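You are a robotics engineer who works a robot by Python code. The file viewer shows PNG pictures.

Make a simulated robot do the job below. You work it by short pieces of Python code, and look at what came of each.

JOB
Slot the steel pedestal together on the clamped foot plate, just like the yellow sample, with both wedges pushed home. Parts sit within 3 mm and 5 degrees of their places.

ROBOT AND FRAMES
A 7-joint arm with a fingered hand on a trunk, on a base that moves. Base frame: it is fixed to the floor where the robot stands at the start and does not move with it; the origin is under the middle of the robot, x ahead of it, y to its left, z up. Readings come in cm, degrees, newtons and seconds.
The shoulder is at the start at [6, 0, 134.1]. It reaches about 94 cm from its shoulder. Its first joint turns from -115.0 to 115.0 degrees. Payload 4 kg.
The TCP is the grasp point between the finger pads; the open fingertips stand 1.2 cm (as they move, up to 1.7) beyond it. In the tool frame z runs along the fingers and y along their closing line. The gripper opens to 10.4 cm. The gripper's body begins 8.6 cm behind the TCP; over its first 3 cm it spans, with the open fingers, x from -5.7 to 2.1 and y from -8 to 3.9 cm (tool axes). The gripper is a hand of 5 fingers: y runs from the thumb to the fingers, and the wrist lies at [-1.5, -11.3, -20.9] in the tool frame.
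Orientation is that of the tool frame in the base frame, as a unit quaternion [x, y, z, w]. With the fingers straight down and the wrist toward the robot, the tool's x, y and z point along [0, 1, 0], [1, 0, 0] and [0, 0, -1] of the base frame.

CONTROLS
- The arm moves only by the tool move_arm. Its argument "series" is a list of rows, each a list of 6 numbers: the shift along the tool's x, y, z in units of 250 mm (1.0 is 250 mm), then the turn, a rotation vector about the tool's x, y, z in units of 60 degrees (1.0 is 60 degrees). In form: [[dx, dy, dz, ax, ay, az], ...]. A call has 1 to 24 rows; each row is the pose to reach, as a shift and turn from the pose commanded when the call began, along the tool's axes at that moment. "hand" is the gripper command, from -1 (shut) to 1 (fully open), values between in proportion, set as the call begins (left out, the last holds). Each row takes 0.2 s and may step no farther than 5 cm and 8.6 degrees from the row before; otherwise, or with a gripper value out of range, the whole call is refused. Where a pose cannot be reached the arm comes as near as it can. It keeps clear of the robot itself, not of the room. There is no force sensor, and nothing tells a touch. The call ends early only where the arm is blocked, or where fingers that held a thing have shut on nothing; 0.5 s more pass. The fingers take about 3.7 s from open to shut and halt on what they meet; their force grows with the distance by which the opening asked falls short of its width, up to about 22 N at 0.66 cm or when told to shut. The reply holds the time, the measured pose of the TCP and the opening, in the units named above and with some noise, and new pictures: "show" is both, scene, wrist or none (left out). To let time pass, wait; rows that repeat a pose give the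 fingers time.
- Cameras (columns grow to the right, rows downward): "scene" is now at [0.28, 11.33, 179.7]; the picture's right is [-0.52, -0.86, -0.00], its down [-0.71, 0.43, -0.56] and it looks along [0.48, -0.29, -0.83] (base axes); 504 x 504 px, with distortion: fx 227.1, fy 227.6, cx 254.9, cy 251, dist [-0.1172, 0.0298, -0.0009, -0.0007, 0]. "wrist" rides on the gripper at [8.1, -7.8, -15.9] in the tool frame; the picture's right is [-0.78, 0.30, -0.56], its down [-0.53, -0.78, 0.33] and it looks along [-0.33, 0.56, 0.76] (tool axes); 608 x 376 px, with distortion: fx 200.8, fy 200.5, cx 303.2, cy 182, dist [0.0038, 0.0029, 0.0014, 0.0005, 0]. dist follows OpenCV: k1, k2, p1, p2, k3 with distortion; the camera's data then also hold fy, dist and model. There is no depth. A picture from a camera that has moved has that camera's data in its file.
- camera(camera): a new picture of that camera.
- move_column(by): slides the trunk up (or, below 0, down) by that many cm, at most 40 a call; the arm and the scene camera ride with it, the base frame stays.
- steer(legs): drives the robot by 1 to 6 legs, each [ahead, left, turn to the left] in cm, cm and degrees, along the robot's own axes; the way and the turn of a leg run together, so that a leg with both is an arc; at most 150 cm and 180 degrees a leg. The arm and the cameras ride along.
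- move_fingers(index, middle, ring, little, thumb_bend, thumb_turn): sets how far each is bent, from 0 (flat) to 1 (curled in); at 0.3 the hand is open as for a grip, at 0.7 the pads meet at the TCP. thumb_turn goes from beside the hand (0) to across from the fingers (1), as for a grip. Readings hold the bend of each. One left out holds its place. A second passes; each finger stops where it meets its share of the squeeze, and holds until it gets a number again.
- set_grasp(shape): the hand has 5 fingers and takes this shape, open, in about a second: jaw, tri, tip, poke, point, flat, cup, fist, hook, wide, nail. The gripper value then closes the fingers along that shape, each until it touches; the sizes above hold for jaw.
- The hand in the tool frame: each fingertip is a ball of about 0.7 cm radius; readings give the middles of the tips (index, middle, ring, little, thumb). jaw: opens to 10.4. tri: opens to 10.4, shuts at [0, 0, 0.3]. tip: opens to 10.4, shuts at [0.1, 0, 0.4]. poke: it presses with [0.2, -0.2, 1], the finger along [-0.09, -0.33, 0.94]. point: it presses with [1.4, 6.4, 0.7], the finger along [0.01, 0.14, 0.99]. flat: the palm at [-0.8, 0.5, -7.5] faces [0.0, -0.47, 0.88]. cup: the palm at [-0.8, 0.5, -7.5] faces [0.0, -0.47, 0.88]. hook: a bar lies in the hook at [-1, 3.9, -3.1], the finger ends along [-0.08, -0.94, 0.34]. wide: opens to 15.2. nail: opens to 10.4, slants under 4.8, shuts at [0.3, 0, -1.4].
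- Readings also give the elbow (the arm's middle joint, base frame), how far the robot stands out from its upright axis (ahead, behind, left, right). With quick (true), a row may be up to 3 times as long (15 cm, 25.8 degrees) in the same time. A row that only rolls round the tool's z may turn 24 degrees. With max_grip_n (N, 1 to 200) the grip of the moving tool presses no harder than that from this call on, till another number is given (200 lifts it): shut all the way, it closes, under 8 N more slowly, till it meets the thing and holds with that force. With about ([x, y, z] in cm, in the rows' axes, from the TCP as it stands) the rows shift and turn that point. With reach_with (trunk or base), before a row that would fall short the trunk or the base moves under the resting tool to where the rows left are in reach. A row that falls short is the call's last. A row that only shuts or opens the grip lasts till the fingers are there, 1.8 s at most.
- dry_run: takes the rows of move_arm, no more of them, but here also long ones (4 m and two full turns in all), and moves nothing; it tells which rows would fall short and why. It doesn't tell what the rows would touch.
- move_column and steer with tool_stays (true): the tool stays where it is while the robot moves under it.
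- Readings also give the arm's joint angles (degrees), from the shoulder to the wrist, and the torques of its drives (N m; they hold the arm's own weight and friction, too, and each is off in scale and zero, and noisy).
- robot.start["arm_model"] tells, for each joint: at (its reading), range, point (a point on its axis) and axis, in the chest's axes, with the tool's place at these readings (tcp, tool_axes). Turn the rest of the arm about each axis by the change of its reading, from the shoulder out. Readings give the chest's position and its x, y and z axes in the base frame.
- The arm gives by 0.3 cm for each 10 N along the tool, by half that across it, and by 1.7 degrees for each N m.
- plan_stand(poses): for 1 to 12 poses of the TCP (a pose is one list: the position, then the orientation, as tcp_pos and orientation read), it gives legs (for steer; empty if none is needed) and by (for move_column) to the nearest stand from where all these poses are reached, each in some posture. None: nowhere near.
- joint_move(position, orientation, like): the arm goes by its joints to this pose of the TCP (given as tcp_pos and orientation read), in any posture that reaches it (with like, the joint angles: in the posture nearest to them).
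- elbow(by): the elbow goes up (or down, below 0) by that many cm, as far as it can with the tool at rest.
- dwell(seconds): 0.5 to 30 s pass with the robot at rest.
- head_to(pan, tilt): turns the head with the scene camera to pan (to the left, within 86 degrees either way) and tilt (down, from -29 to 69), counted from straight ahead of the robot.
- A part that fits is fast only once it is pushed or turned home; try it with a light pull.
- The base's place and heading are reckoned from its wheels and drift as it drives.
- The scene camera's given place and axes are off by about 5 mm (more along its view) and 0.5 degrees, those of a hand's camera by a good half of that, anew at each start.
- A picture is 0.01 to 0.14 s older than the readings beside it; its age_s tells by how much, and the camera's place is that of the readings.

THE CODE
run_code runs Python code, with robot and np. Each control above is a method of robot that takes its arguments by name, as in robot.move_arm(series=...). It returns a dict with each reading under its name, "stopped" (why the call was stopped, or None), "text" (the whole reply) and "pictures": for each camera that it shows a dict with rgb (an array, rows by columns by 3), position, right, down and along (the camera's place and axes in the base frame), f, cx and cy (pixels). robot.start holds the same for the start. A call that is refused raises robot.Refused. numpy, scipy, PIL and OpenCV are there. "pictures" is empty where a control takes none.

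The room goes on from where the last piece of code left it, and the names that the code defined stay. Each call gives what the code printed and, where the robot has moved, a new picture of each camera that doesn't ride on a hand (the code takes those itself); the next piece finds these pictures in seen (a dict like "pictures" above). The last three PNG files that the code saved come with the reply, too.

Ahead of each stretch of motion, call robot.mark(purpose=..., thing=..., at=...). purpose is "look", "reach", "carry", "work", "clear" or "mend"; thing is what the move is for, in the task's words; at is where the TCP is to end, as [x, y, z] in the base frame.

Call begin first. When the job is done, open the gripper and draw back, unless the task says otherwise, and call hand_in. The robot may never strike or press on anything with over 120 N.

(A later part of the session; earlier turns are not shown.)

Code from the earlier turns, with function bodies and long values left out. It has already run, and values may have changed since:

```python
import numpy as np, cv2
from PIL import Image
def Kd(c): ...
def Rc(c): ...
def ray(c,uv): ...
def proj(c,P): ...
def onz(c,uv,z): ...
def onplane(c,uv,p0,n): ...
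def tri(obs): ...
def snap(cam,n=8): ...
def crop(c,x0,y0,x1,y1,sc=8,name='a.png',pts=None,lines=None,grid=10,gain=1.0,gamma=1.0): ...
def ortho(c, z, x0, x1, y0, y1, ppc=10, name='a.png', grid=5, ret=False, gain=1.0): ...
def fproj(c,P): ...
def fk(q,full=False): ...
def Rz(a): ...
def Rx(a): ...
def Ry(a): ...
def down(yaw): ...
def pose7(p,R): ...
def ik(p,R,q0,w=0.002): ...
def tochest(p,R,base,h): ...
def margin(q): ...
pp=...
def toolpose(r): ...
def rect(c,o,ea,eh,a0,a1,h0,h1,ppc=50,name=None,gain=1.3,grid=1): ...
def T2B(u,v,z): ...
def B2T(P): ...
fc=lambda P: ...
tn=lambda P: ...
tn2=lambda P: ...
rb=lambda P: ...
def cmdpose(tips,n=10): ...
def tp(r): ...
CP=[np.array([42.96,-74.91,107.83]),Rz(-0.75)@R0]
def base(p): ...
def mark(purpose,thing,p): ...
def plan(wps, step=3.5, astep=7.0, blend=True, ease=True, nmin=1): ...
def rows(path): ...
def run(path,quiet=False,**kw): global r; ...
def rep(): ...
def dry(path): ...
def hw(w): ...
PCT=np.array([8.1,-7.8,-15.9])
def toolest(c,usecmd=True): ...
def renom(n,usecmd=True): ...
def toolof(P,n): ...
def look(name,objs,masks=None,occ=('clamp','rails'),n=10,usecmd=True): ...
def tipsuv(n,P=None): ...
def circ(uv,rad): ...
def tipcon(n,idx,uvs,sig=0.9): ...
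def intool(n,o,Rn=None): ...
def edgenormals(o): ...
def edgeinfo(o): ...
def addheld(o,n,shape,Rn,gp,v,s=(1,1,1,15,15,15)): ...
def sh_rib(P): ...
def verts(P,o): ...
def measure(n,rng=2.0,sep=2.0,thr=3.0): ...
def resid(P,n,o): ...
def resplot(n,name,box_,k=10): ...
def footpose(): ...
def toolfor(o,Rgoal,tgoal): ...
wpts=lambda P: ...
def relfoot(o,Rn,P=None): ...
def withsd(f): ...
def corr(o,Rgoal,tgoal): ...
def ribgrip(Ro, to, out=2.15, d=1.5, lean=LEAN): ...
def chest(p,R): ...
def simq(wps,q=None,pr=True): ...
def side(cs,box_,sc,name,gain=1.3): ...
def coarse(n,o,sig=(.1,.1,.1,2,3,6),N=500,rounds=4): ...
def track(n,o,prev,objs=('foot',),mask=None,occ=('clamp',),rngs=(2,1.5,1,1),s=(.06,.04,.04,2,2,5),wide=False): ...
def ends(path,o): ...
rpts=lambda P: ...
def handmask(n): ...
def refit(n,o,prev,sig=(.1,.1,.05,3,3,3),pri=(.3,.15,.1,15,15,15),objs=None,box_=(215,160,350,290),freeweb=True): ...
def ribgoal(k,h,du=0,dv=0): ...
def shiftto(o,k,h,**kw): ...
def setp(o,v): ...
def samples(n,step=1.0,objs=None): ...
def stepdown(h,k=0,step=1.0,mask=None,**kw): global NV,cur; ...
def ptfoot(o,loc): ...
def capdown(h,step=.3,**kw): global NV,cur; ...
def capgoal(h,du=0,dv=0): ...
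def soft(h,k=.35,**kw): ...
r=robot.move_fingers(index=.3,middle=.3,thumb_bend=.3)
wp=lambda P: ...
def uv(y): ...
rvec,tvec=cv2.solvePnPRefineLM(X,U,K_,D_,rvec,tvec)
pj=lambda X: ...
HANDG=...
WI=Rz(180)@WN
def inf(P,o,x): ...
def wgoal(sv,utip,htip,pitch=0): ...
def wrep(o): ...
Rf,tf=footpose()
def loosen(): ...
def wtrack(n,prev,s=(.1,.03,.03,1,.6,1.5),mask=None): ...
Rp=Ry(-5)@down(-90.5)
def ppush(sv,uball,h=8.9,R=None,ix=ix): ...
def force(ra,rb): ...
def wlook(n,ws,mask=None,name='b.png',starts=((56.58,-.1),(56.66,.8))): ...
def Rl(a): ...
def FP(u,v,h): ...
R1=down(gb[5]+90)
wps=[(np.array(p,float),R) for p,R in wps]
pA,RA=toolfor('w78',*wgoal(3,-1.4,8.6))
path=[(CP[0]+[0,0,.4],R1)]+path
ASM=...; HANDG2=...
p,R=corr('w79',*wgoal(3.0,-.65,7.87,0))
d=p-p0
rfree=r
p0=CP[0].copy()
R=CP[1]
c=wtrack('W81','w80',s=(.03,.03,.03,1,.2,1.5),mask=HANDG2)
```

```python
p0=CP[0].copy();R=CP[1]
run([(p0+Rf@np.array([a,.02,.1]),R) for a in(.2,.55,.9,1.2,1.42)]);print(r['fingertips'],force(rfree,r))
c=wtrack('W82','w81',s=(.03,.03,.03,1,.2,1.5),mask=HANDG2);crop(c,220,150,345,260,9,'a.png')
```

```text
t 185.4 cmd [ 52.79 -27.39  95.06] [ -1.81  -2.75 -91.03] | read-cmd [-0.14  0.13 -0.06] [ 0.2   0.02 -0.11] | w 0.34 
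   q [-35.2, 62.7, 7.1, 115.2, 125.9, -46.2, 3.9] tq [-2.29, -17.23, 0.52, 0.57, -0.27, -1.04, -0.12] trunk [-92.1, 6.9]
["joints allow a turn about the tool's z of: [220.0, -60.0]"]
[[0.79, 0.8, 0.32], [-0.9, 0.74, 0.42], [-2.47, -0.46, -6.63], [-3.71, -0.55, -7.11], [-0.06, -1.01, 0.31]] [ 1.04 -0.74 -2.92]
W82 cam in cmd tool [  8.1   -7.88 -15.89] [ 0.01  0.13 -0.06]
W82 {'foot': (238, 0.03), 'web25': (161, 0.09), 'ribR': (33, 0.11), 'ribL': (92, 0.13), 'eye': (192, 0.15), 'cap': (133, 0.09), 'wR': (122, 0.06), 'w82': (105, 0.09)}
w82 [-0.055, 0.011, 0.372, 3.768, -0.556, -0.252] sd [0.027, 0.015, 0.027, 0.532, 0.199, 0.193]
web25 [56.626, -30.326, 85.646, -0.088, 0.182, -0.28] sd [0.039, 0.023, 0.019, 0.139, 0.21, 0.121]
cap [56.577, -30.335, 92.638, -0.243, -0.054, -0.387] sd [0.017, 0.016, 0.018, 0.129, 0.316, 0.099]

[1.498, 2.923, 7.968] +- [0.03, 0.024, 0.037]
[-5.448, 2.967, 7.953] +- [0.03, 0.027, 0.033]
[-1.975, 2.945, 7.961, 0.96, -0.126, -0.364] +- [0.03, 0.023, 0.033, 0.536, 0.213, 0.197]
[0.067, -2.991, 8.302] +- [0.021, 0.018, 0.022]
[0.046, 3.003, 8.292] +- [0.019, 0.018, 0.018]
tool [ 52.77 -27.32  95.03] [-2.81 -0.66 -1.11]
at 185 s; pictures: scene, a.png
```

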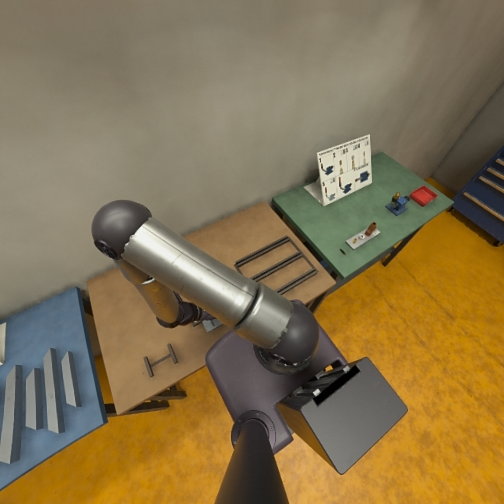

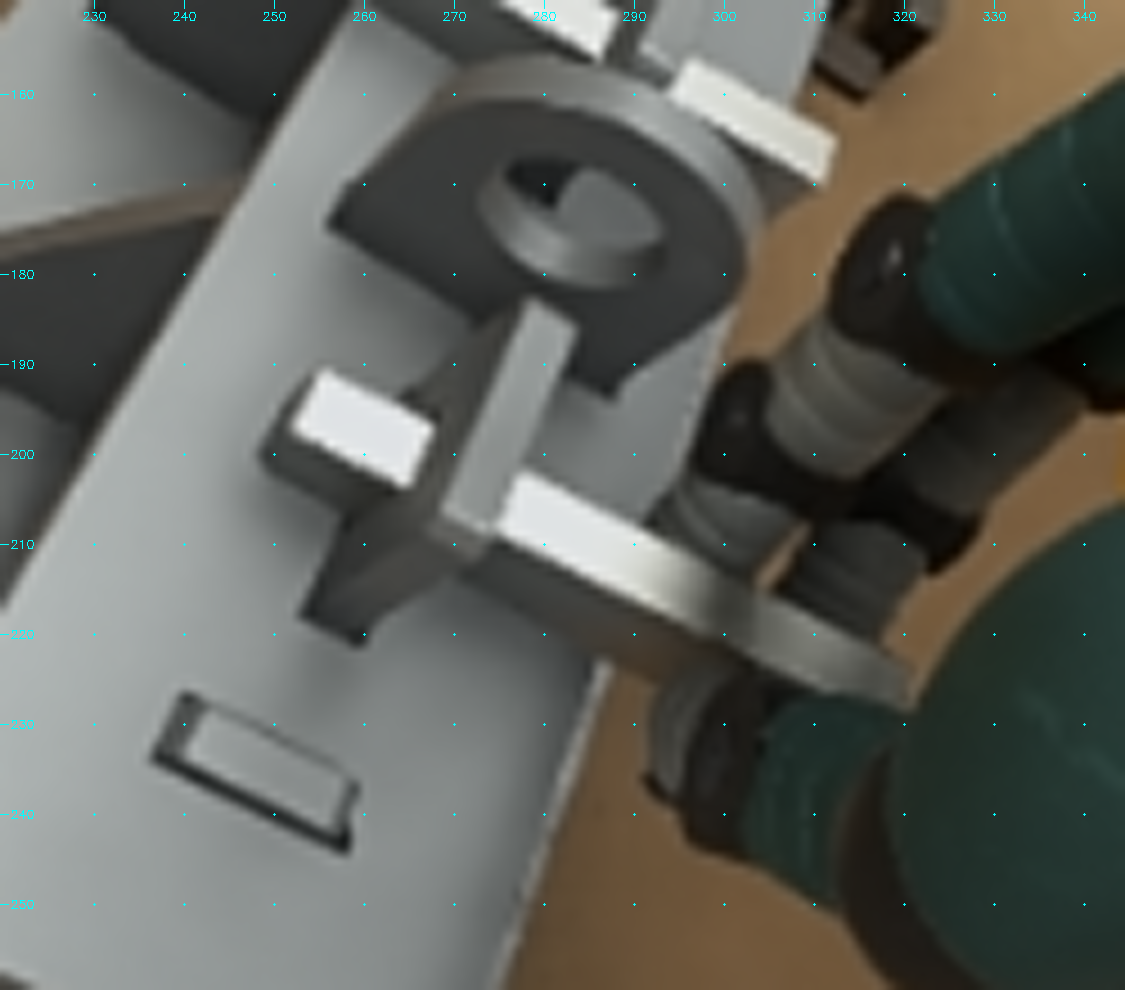

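```python
p0=CP[0]+[0,0,-.12];R=CP[1]
run([(p0,R),(p0,R)],hand=hw(1.7));print(r['fingertips'])
if r['gripper_width']<1.4: run([(p0,R)]*2)
assert r['gripper_width']>1.4
ix=np.array([.85,r['fingertips'][0][1],.4])
pB=ppush(3,-5.45-.65-.4,ix=ix);print(pB-p0)
path=[(p0+[-.6,0,0],R),(p0+[-1.7,0,0],R),(p0+[-2.8,.05,0],rv(lg(Rp@R.T)*.3)@R),(np.r_[pB[0]-.1,p0[1]+.4,p0[2]],rv(lg(Rp@R.T)*.7)@R),(pB+[-.3,-.4,0],Rp),(pB,Rp)]
if dry(path):
    mark('work','second wedge',ppush(3,-3.1,ix=ix));run(path);print(r['fingertips'])
    addobj('wL',sh_wedge,WI,[*FP(-1.95,2.95,7.79),0,0,-.7],(.3,.1,.02,1.5,.3,2));OBJ['wL']['bev']='bevw'
    c=wlook('W83',['wL']);crop(c,190,150,340,260,8,'a.png',lines=circ(*tipsuv('W83')))
```

```text
t 186.5 cmd [ 52.79 -27.39  94.94] [ -1.81  -2.75 -91.03] | read-cmd [-0.01 -0.04 -0.07] [ 0.2   0.02 -0.11] | w 1.65 
   q [-35.3, 62.9, 7.1, 115.2, 125.8, -46.0, 4.1] tq [-3.5, -17.39, 1.09, 1.26, -0.24, -1.0, 0.0] trunk [-92.1, 6.9]
["joints allow a turn about the tool's z of: [220.0, -60.0]"]
[[0.8, 1.53, 0.36], [-0.9, 1.57, 0.45], [-2.45, -0.58, -6.01], [-3.62, -0.74, -6.48], [-0.09, -1.7, 0.28]]
[-3.53  1.65 -0.06]
every row is in reach
t 188.2 cmd [ 49.25 -25.75  94.87] [  3.95  -3.91 -90.44] | read-cmd [-0.07  0.12  0.13] [0.   0.16 0.27] | w 1.66 
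   q [-43.6, 61.9, 6.1, 120.8, 123.0, -40.0, 16.6] tq [-2.61, -16.46, 0.48, 1.5, -0.33, -1.08, -0.12] trunk [-92.1, 6.9]
["joints allow a turn about the tool's z of: [210.0, -20.0]"]
[[0.8, 1.53, 0.36], [-0.9, 1.57, 0.45], [-2.49, -0.7, -5.58], [-3.73, -0.81, -6.24], [-0.09, -1.7, 0.28]]
W83 cam in cmd tool [  8.08  -8.   -16.03] [-0.21  0.06  0.29]
coarse [ 54.68 -27.35  93.44   0.     0.    -0.7 ] 11.376793001008352
W83 {'foot': (273, 0.05), 'web25': (143, 0.19), 'ribR': (17, 0.13), 'ribL': (94, 0.12), 'eye': (183, 0.16), 'cap': (369, 0.06), 'wR': (119, 0.1), 'wL': (187, 0.09)}
[1.538, 2.906, 7.786] +- [0.02, 0.022, 0.026]
[-5.407, 3.002, 7.782] +- [0.02, 0.023, 0.026]
[-1.934, 2.954, 7.784, 0.604, -0.034, -0.791] +- [0.02, 0.019, 0.019, 0.349, 0.295, 0.211]
web25 [56.675, -30.329, 85.645, -0.172, -0.08, 0.153] sd [0.025, 0.027, 0.019, 0.156, 0.156, 0.097]
cap [56.58, -30.357, 92.644, -0.09, -0.03, -0.415] sd [0.014, 0.015, 0.014, 0.104, 0.302, 0.051]
eye [56.629, -30.328, 85.661, -0.195, -0.018, -0.615] sd [0.019, 0.02, 0.018, 0.121, 0.14, 0.206]

[0.099, -2.978, 9.505] +- [0.019, 0.022, 0.023]
[0.032, 3.016, 9.487] +- [0.017, 0.022, 0.019]
tips [[-6.53, 3.03, 9.01], [-8.21, 2.98, 8.77], [-7.43, 6.26, 9.01]] tool-cmd [0.02 0.05 0.07]
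at 188 s; pictures: scene, b.png, a.png
```

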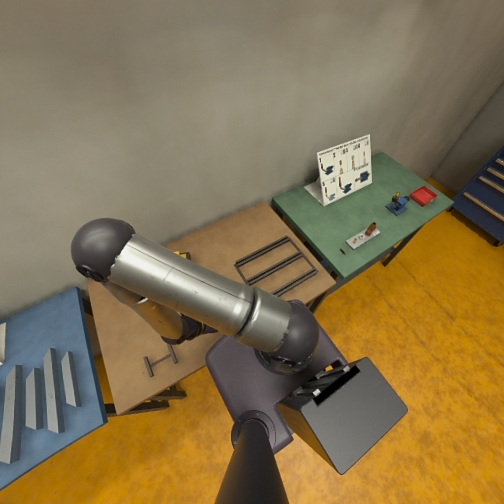

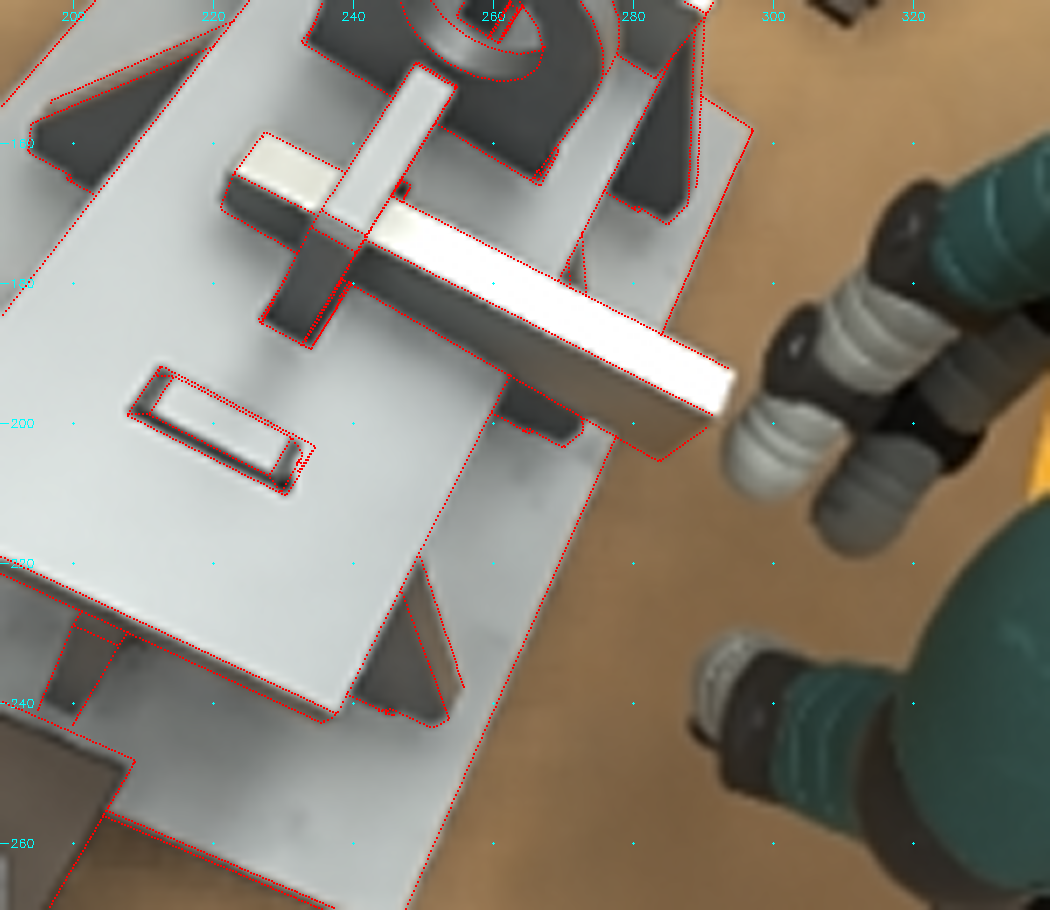

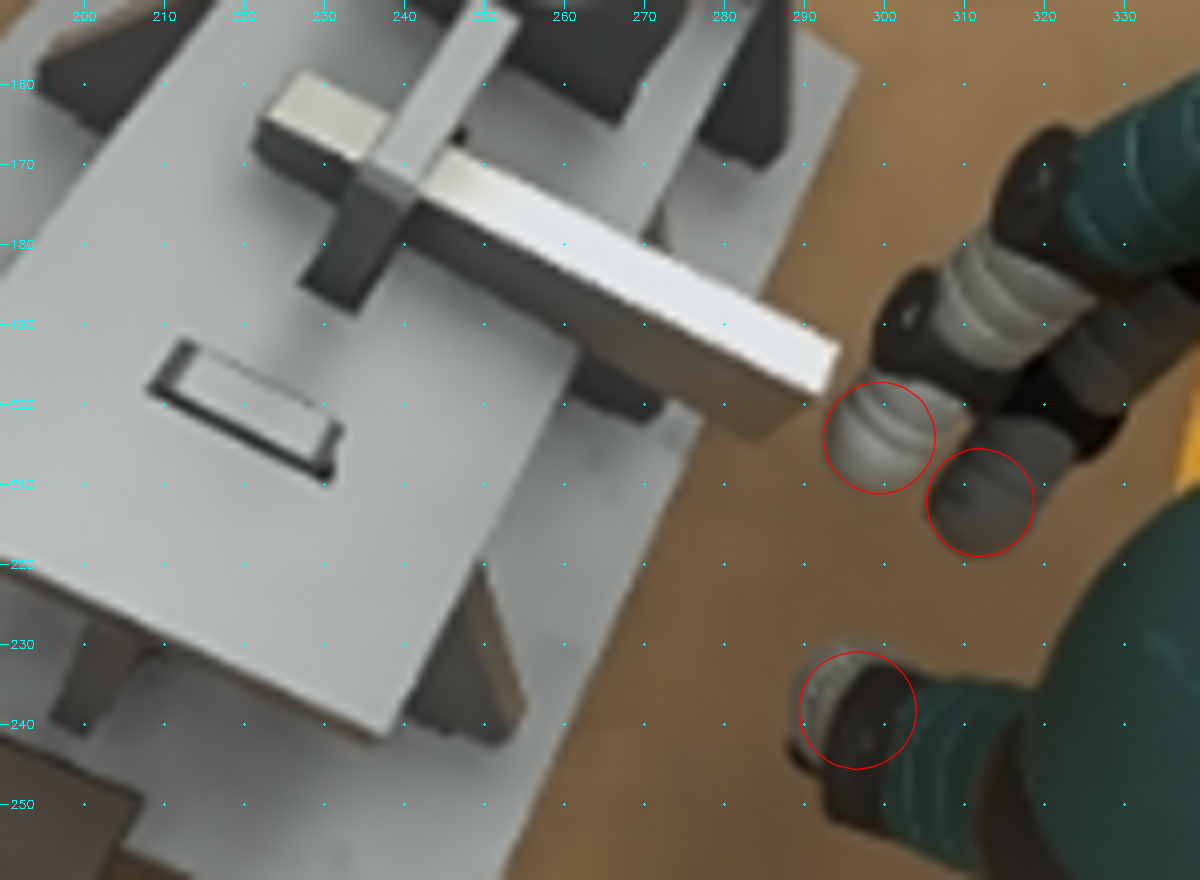

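```python
rfree=r;p0=CP[0].copy()
run([(p0+Rf@np.array([a,0,-.04]),Rp) for a in(.35,.75,1.25,1.75,2.25,2.7,3.05,3.35,3.6,3.82,4.02,4.2)]);print(r['fingertips'],force(rfree,r))
PR['wL.x']+=2.7;PR['cap.x']+=.09;PR['wR.x']+=.09;PRI['wR.x']=(PR['wR.x'],.3);c=wlook('W84',['wL']);wrep('wR')
```

```text
t 190.9 cmd [ 53.45 -25.78  94.83] [  3.95  -3.91 -90.44] | read-cmd [-0.76 -0.    0.04] [ 0.06  0.51 -0.2 ] | w 1.66 
   q [-38.7, 62.1, 6.0, 116.4, 123.4, -42.4, 10.0] tq [-0.85, -21.34, -2.39, -5.45, -2.28, -1.58, 0.23] trunk [-92.1, 6.9]
["joints allow a turn about the tool's z of: [220.0, -50.0]"]
[[0.8, 1.38, 0.39], [-0.9, 1.57, 0.45], [-2.49, -0.7, -5.58], [-3.73, -0.81, -6.24], [-0.09, -1.7, 0.28]] [14.39  1.53  2.18]
W84 cam in cmd tool [  7.53  -7.8  -15.85] [ 0.11 -0.36  0.24]
coarse [ 57.39 -27.35  93.43   0.61  -0.04  -1.28] 11.270294697737485
W84 {'foot': (234, 0.03), 'web25': (122, 0.1), 'ribR': (5, 0.08), 'ribL': (86, 0.1), 'eye': (140, 0.13), 'cap': (368, 0.07), 'wR': (113, 0.05), 'wL': (160, 0.09)}
[4.267, 2.954, 7.786] +- [0.029, 0.021, 0.027]
[-2.679, 3.028, 7.785] +- [0.029, 0.023, 0.027]
[0.794, 2.991, 7.786, 0.756, -0.013, -0.615] +- [0.029, 0.018, 0.02, 0.37, 0.298, 0.213]
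web25 [56.678, -30.331, 85.645, -0.124, 0.651, -0.477] sd [0.047, 0.027, 0.02, 0.155, 0.262, 0.21]
cap [56.68, -30.359, 92.636, -0.175, 0.046, -0.592] sd [0.013, 0.014, 0.016, 0.113, 0.274, 0.053]
eye [56.624, -30.327, 85.652, -0.087, 0.028, -0.699] sd [0.024, 0.022, 0.019, 0.139, 0.167, 0.247]

[0.191, -2.987, 9.501] +- [0.027, 0.022, 0.023]
[0.189, 3.006, 9.488] +- [0.019, 0.022, 0.019]
tips [[-3.07, 3.13, 8.88], [-4.76, 2.94, 8.68], [-3.96, 6.21, 8.91]] tool-cmd [-0.71  0.01  0.01]
[4.222, -3.069, 7.791] +- [0.023, 0.03, 0.026]
[-2.724, -3.033, 7.793] +- [0.023, 0.038, 0.026]
[0.749, -3.051, 7.792, 1.012, 0.017, -0.302] +- [0.023, 0.027, 0.019, 0.738, 0.296, 0.36]
at 191 s; pictures: scene, b.png
```

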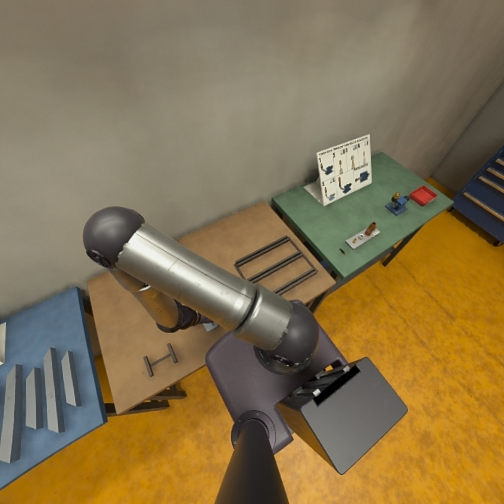

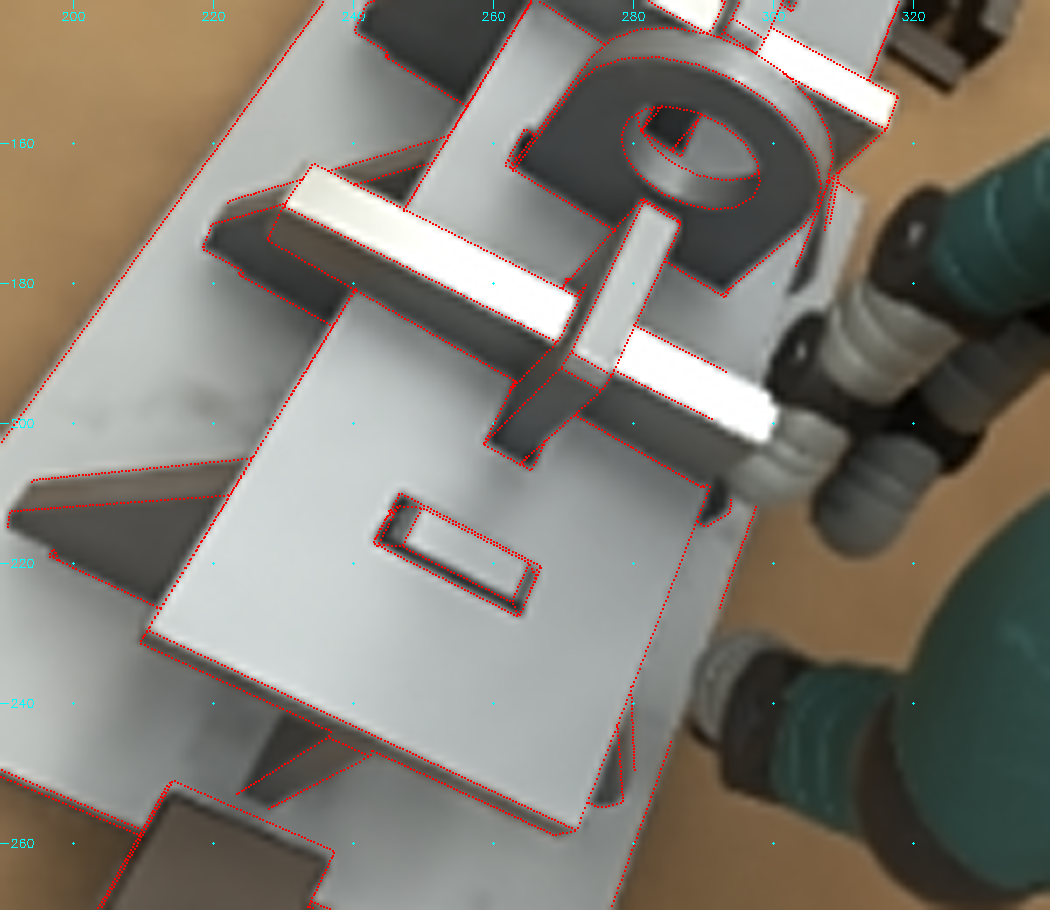

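```python
KEEP=dict(PR);PRI['wR.x']=(PR['wR.x'],1.)
for n,o,x0 in(('W79','w79',0),('W80','w80',0),('W81','w81',0),('W82','w82',0),('W84','wL',.08)):
    PR.update(KEEP);PR['cap.x']=56.59+x0;PR['web25.x']=56.64;PR['web25.ry']=.15+x0*9;PR['wR.x']=57.27+x0
    fit([n],[n,o]+list(ASM[1:]),rngs=(2,1.5,1,1),quiet=True)
    print(n,end=' ');withsd(lambda P:np.array([inf(P,'wR',[P['gL']/2,0,0])[0],inf(P,'web25',[P['P']/2,9.5,0])[0],inf(P,'cap',[3,0,0])[0],inf(P,'wR',[P['gL']/2,0,0])[0]-inf(P,'web25',[P['P']/2,9.5,0])[0],inf(P,'wR',[P['gL']/2,0,0])[0]-inf(P,'cap',[3,0,0])[0]]))
show('W84','b.png',box_=(245,105,330,175));PR.update(KEEP)
```

```text
W79 [-2.712, 0.019, 0.004, -2.73, -2.716] +- [0.024, 0.021, 0.014, 0.023, 0.02]
W80 [-2.737, 0.072, -0.008, -2.809, -2.729] +- [0.022, 0.026, 0.014, 0.026, 0.017]
W81 [-2.735, 0.074, -0.007, -2.809, -2.728] +- [0.021, 0.023, 0.013, 0.022, 0.016]
W82 [-2.8, 0.07, -0.012, -2.87, -2.788] +- [0.021, 0.021, 0.017, 0.02, 0.019]
W84 [-2.725, 0.191, 0.078, -2.915, -2.803] +- [0.023, 0.028, 0.014, 0.028, 0.018]
at 191 s; pictures: b.png
```

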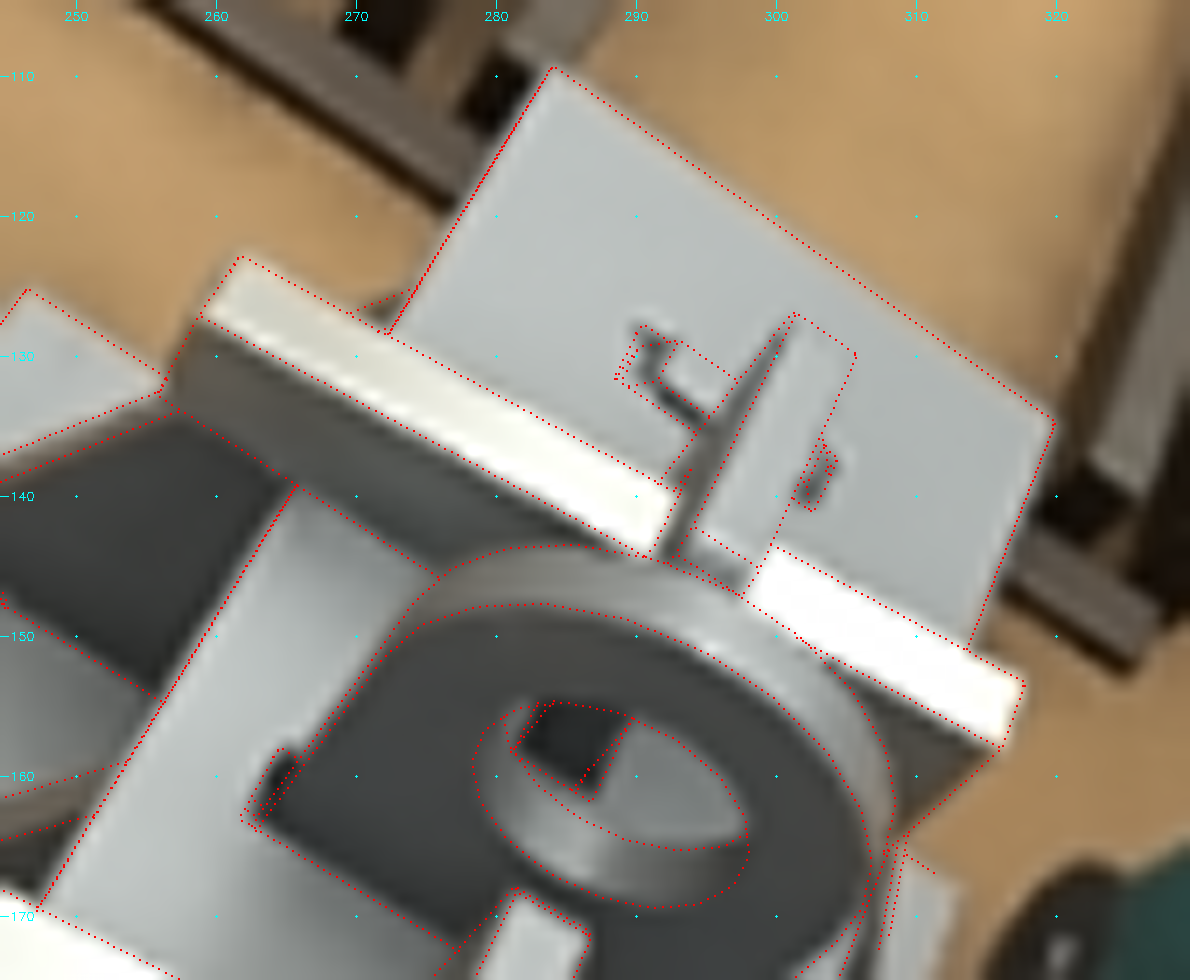

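```python
cc=camof('W83');pt,Rt=toolof(PR,'W83');J=[]
for px,x in(((298.8,204),.85),((305.5,192),1.0),((320.5,175),1.2)):
    d=Rt.T@ray(cc,np.array([px]))[0];J.append(PCT+d*(x-PCT[0])/d[0])
print(np.round(J,2).tolist())
Rq=Ry(-10)@down(-112);pC=FP(-2.25,3.0,8.85)-Rq@np.array([.4,-.1,.35])
def eyegap(p,R):
    X=np.vstack([np.linspace(J[0],J[1],8),np.linspace(J[1],J[2],8)]);Q=(p+X@R.T-tf)@Rf
    dr=np.where(Q[:,2]>10.3,np.hypot(Q[:,0],Q[:,2]-10.3),np.abs(Q[:,0]))-1.87
    return np.hypot(np.maximum(dr,0),np.maximum(np.abs(Q[:,1])-.3,0)).min()-.78
p0=CP[0].copy();Ri=lambda f:rv(lg(Rq@Rp.T)*f)@Rp;M=lambda u,v,f:(FP(u,v,8.85)-Ri(f)@np.array([.4,-.1,.35]),Ri(f))
path=[(p0+[-.6,0,0],Rp),(p0+[-1.3,0,0],Ri(.08)),M(-4.3,4.1,.3),M(-4.1,3.35,.55),M(-3.6,3.0,.8),M(-3.0,3.0,1),M(-2.5,3,1),M(-2.25,3,1)]
for p,R in path: print(round(eyegap(p,R),2),((p+np.array([[.8,1.5,.38],[-.09,-1.7,.28]])@R.T-tf)@Rf).round(2).tolist())
if dry(path) and min(eyegap(p,R) for p,R in path[1:])>.15:
    mark('work','second wedge',pC);run(path);print(r['fingertips'],force(rfree,r))
    PR['wL.x']-=.08;c=wlook('W85',['wL']);crop(c,220,150,350,270,9,'a.png')
```

```text
[[0.85, 1.25, -0.08], [1.0, 2.29, -0.9], [1.2, 3.27, -3.09]]
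1.02 [[-2.95, 3.0, 8.88], [-3.85, 6.21, 8.9]]
1.57 [[-3.69, 2.98, 8.88], [-4.49, 6.2, 8.91]]
1.77 [[-4.08, 2.47, 8.84], [-4.61, 5.74, 8.89]]
1.59 [[-4.03, 1.7, 8.82], [-4.26, 5.02, 8.91]]
1.26 [[-3.68, 1.35, 8.8], [-3.61, 4.67, 8.93]]
0.86 [[-3.21, 1.36, 8.78], [-2.88, 4.67, 8.94]]
0.4 [[-2.71, 1.36, 8.78], [-2.38, 4.67, 8.94]]
0.16 [[-2.46, 1.36, 8.78], [-2.13, 4.67, 8.94]]
every row is in reach
t 193.2 cmd [ 53.91 -27.24  94.77] [   9.77   -6.59 -111.67] | read-cmd [-0.01  0.08 -0.01] [0.02 0.09 0.02] | w 1.72 
   q [-33.0, 61.6, 5.8, 114.5, 132.6, -40.7, 17.5] tq [-3.51, -18.14, 0.41, 1.87, -0.39, -0.91, -0.03] trunk [-92.1, 6.9]
["joints allow a turn about the tool's z of: [210.0, -60.0]"]
[[0.83, 1.46, 0.33], [-0.9, 1.57, 0.45], [-2.49, -0.7, -5.58], [-3.73, -0.81, -6.24], [-0.09, -1.7, 0.28]] [0.07 1.34 2.35]
W85 cam in cmd tool [  7.95  -7.9  -15.84] [-0.13  0.03  0.12]
coarse [ 57.36 -27.33  93.44   0.76  -0.02  -1.1 ] 10.905557453074982
W85 {'foot': (297, 0.06), 'web25': (148, 0.12), 'ribR': (69, 0.09), 'ribL': (57, 0.15), 'eye': (186, 0.09), 'cap': (206, 0.11), 'wR': (158, 0.12), 'wL': (156, 0.17)}
[4.212, 3.001, 7.785] +- [0.04, 0.017, 0.027]
[-2.734, 3.069, 7.786] +- [0.04, 0.021, 0.027]
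[0.739, 3.035, 7.785, 0.999, 0.003, -0.563] +- [0.04, 0.016, 0.02, 0.418, 0.299, 0.171]
web25 [56.632, -30.327, 85.642, -0.067, 0.416, -0.453] sd [0.051, 0.026, 0.019, 0.165, 0.283, 0.1]
cap [56.618, -30.341, 92.641, -0.312, -0.035, -0.6] sd [0.014, 0.011, 0.016, 0.14, 0.318, 0.085]
eye [56.596, -30.325, 85.654, -0.028, 0.167, -0.718] sd [0.035, 0.022, 0.02, 0.13, 0.209, 0.239]

[0.107, -2.994, 9.496] +- [0.018, 0.019, 0.021]
[0.103, 3.0, 9.488] +- [0.018, 0.019, 0.02]
tips [[-2.35, 1.48, 8.83], [-3.95, 2.01, 8.43], [-2.06, 4.76, 8.94]] tool-cmd [ 0.07  0.09 -0.01]
at 193 s; pictures: scene, b.png, a.png
```

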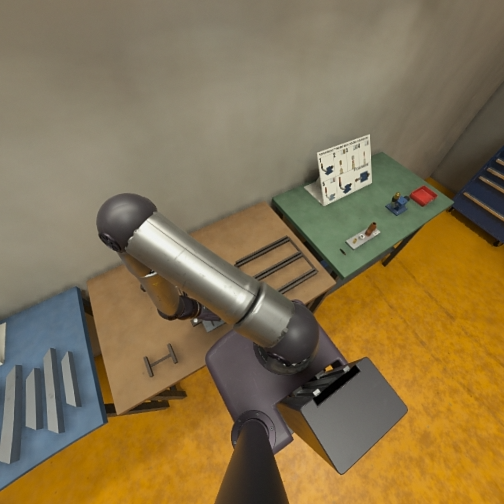

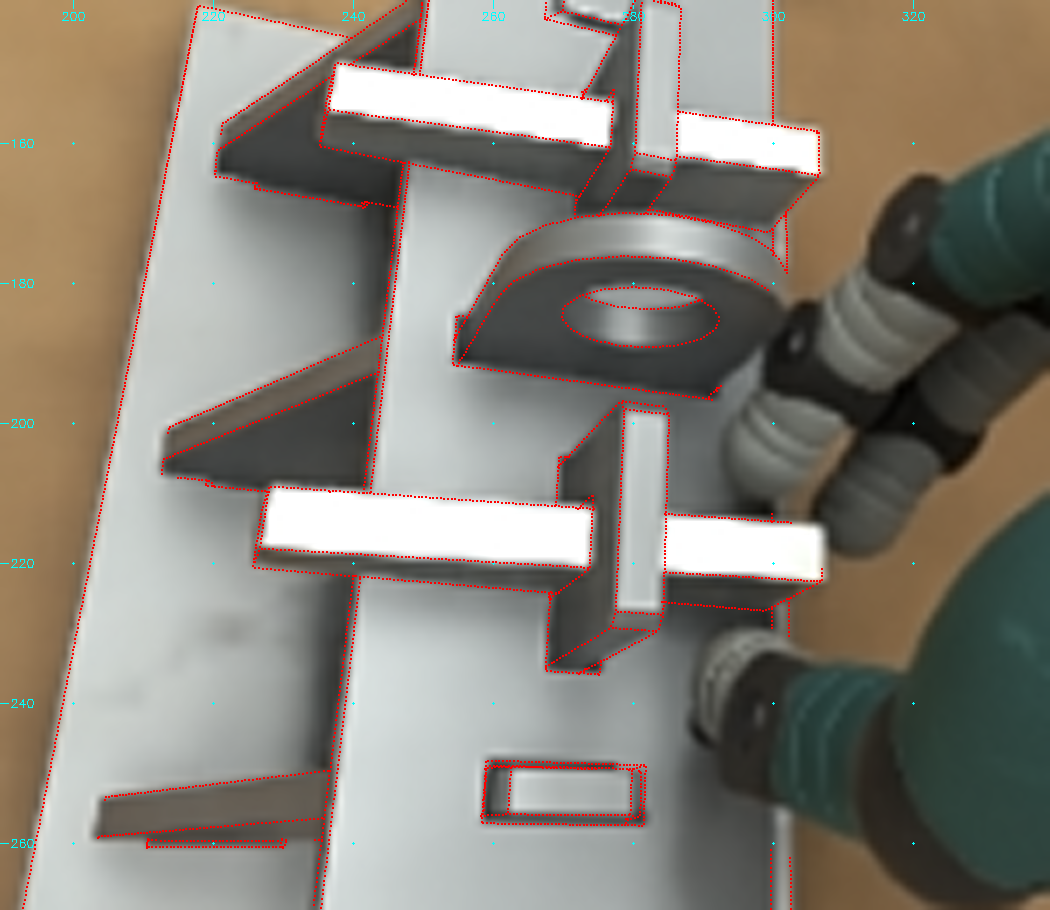

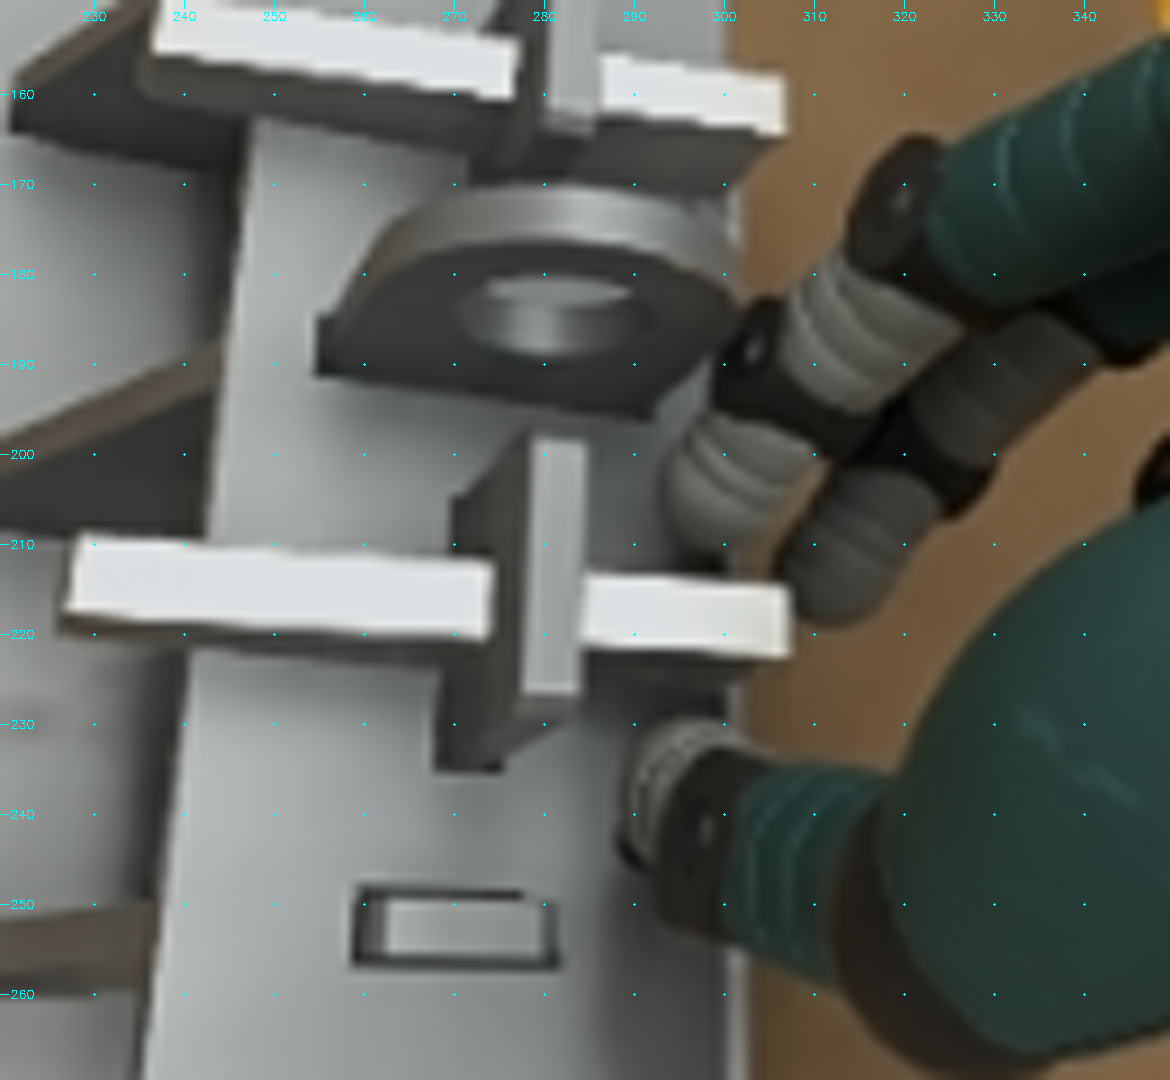

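```python
wrep('wR');rfree2=r;p0=CP[0].copy();R=CP[1]
run([(p0,R)],hand=-1,max_grip_n=2.5);print(r['fingertips'],r['bend'],force(rfree2,r))
try:
    run([(p0+[-.15,0,0],R),(p0+[-.32,0,0],R),(p0+[-.5,0,0],R)])
except RuntimeError: pass
print(r['fingertips'],force(rfree2,r))
c=wlook('W86',['wL'],mask=HANDG2);wrep('wR');side([VIEW['W85']['c'],c],(220,135,330,265),6,'a.png',gain=1)
```

```text
[4.149, -3.051, 7.787] +- [0.023, 0.022, 0.027]
[-2.797, -2.978, 7.789] +- [0.023, 0.027, 0.026]
[0.676, -3.014, 7.788, 1.857, 0.004, -0.601] +- [0.023, 0.02, 0.019, 0.506, 0.295, 0.244]
t 194.5 cmd [ 53.91 -27.24  94.77] [   9.77   -6.59 -111.67] | read-cmd [-0.07  0.07 -0.03] [0.02 0.09 0.02] | w 0.0 
   q [-33.0, 61.6, 5.9, 114.5, 132.6, -40.7, 17.5] tq [-1.35, -17.76, -0.42, 1.97, -0.24, -1.36, -0.02] trunk [-92.1, 6.9]
["joints allow a turn about the tool's z of: [210.0, -60.0]"]
[[0.88, 0.78, 0.43], [-0.9, 0.36, 0.32], [-2.62, -0.7, -5.92], [-3.61, -0.77, -6.5], [0.01, -0.9, 0.35]] [0.69, 0.71, 0.97, 0.98, 0.7, 1.0] [ 0.33 -2.45 -0.67]
t 195.7 cmd [ 53.41 -27.24  94.77] [   9.77   -6.59 -111.67] | read-cmd [-0.1   0.06  0.04] [-0.01 -0.02  0.02] | w 0.0 
   q [-33.5, 61.5, 5.9, 115.3, 132.5, -40.3, 18.5] tq [-2.62, -16.98, 1.27, 0.79, -0.16, -1.0, -0.1] trunk [-92.1, 6.9]
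["joints allow a turn about the tool's z of: [210.0, -60.0]"]
[[0.88, 0.92, 0.42], [-0.9, 0.36, 0.32], [-2.51, -0.66, -6.01], [-3.59, -0.81, -6.59], [0.0, -0.77, 0.23]] [-0.5   0.23 -0.43]
W86 cam in cmd tool [  7.88  -7.9  -16.01] [-0.09 -0.01  0.12]
coarse [ 56.86 -27.29  93.43   1.    -0.    -1.05] 7.777581982841299
W86 {'foot': (334, 0.06), 'web25': (150, 0.11), 'ribR': (65, 0.1), 'ribL': (80, 0.34), 'eye': (193, 0.09), 'cap': (260, 0.14), 'wR': (152, 0.12), 'wL': (141, 0.08)}
[3.698, 3.266, 7.79] +- [0.024, 0.016, 0.027]
[-3.234, 2.814, 7.787] +- [0.024, 0.02, 0.026]
[0.232, 3.04, 7.789, 1.422, 0.021, 3.733] +- [0.024, 0.015, 0.02, 0.387, 0.298, 0.169]
web25 [56.613, -30.329, 85.643, -0.077, 0.125, -0.482] sd [0.05, 0.026, 0.019, 0.161, 0.277, 0.098]
cap [56.538, -30.35, 92.632, -0.301, 0.019, -0.275] sd [0.014, 0.011, 0.015, 0.131, 0.329, 0.076]
eye [56.6, -30.327, 85.655, -0.043, 0.152, -0.716] sd [0.032, 0.021, 0.019, 0.126, 0.201, 0.21]

[0.038, -2.994, 9.498] +- [0.018, 0.018, 0.021]
[0.037, 2.999, 9.49] +- [0.018, 0.018, 0.02]
tips [[-2.64, 1.91, 8.84], [-4.08, 3.08, 8.69], [-2.87, 3.8, 9.0]] tool-cmd [0.03 0.04 0.05]
[4.09, -3.043, 7.786] +- [0.022, 0.021, 0.027]
[-2.856, -3.008, 7.788] +- [0.022, 0.027, 0.026]
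[0.617, -3.026, 7.787, 1.274, 0.013, -0.284] +- [0.022, 0.019, 0.019, 0.515, 0.296, 0.248]
at 196 s; pictures: scene, b.png, a.png
```

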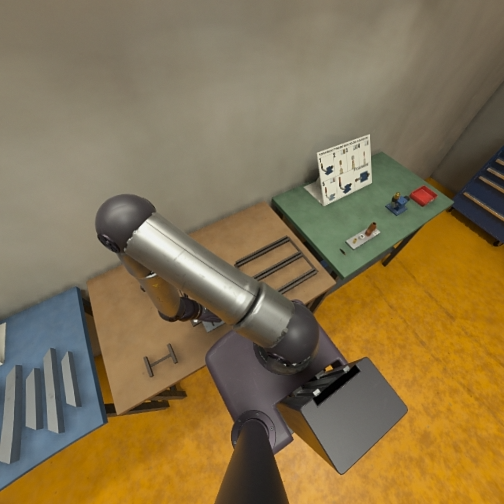

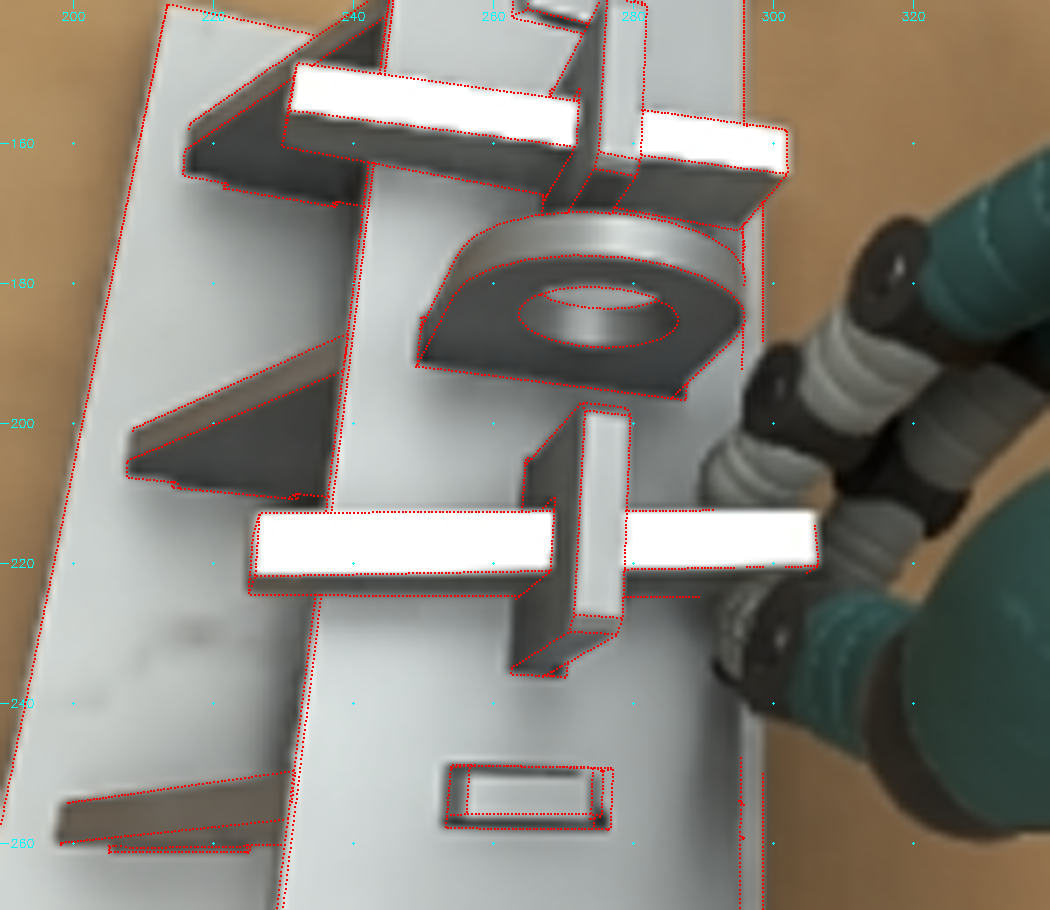

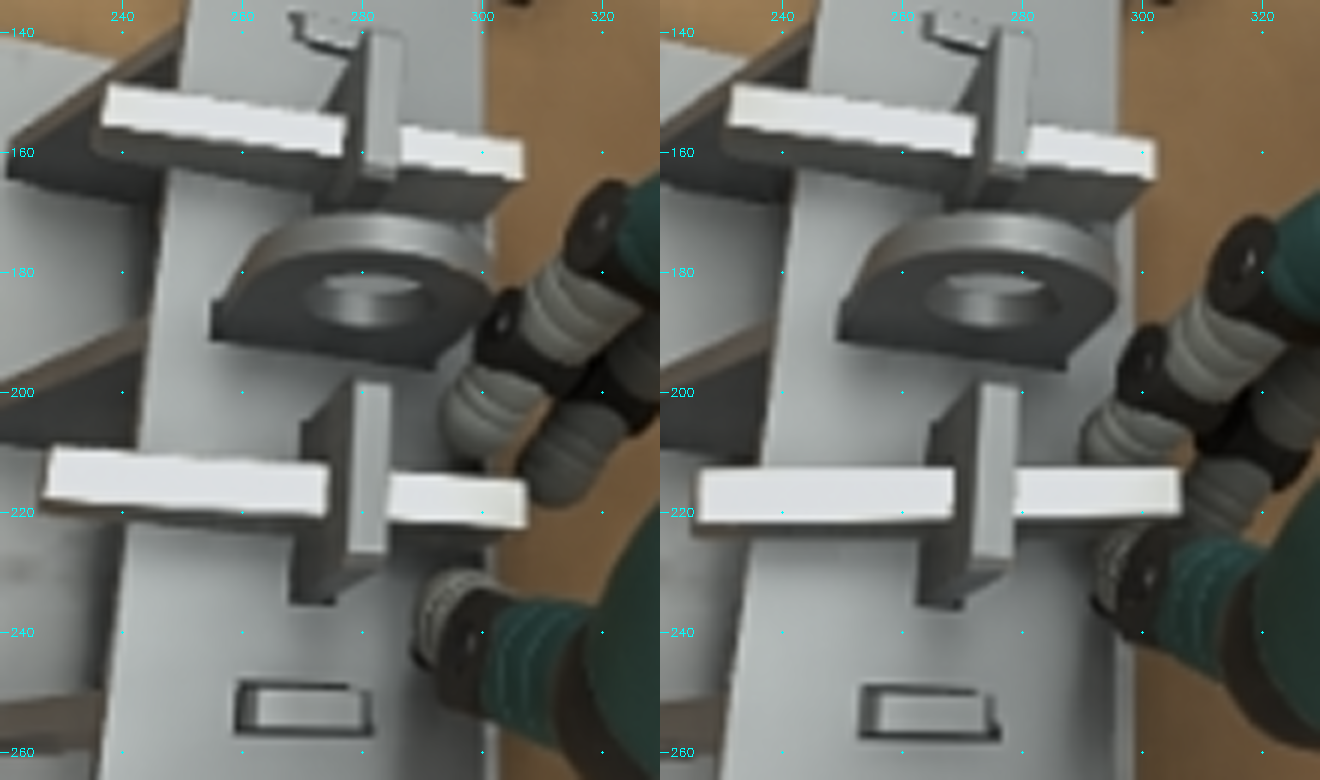

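```python
c58=camof('W58');Rc=np.array([c58['right'],c58['down'],c58['along']]);Rs=Rc.T@cv2.Rodrigues(rvec)[0];ts=c58['position']+Rc.T@tvec[:,0];print(ts,lg(Rs))
ims=[]
for n in VIEW:
    if not n.startswith('W'): continue
    cc=camof(n);Xs=ts+np.array([[0,-3,8.8],[0,0,9]])@Rs.T
    if ((Xs-cc['position'])@cc['along']).min()<3: continue
    q=fproj(cc,Xs)
    if not(0<q[0,0]<608 and 0<q[0,1]<376): continue
    m=q.mean(0).astype(int);x0=int(np.clip(m[0]-45,0,608-90));y0=int(np.clip(m[1]-35,0,376-70))
    crop(VIEW[n]['c'],x0,y0,x0+90,y0+70,3,'b.png',grid=0);im=np.array(Image.open('b.png'))
    cv2.putText(im,n,(2,12),0,.45,(0,255,255),1);ims.append(im)
while len(ims)%5: ims.append(ims[0]*0)
Image.fromarray(np.vstack([np.hstack(ims[i:i+5]) for i in range(0,len(ims),5)])).save('b.png')
```

```text
[ 85.1  -16.43  89.44] [  0.86   1.03 -21.47]
Traceback (most recent call last):
  File "code127", line 7, in <module>
    q=fproj(cc,Xs)
  File "code5", line 21, in fproj
    X=(P-c['position'])@Rc(c).T
                        ~~^^^
TypeError: 'numpy.ndarray' object is not callable
at 196 s; pictures: none, as the robot has not moved
```

```python
import linecache
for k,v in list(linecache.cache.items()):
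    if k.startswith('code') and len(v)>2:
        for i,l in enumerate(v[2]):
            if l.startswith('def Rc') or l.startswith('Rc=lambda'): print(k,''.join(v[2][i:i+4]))
def Rc(c):
    U_,S_,V_=np.linalg.svd(np.array([c['right'],c['down'],c['along']],float));return U_@V_
ims=[]
for n in VIEW:
    if not n.startswith('W'): continue
    cc=camof(n);Xs=ts+np.array([[0,-3,8.8],[0,0,9]])@Rs.T
    if ((Xs-cc['position'])@cc['along']).min()<3: continue
    q=fproj(cc,Xs)
    if not(0<q[0,0]<608 and 0<q[0,1]<376): continue
    m=q.mean(0).astype(int);x0=int(np.clip(m[0]-45,0,608-90));y0=int(np.clip(m[1]-35,0,376-70))
    crop(VIEW[n]['c'],x0,y0,x0+90,y0+70,3,'b.png',grid=0);im=np.array(Image.open('b.png'))
    cv2.putText(im,n,(2,12),0,.45,(0,255,255),1);ims.append(im)
while len(ims)%5: ims.append(ims[0]*0)
Image.fromarray(np.vstack([np.hstack(ims[i:i+5]) for i in range(0,len(ims),5)])).save('b.png')
```

```text
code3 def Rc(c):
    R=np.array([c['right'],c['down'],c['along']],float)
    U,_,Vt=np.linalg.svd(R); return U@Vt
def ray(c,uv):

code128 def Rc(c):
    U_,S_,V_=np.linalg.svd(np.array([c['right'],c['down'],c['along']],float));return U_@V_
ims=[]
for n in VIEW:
at 196 s; pictures: b.png
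```

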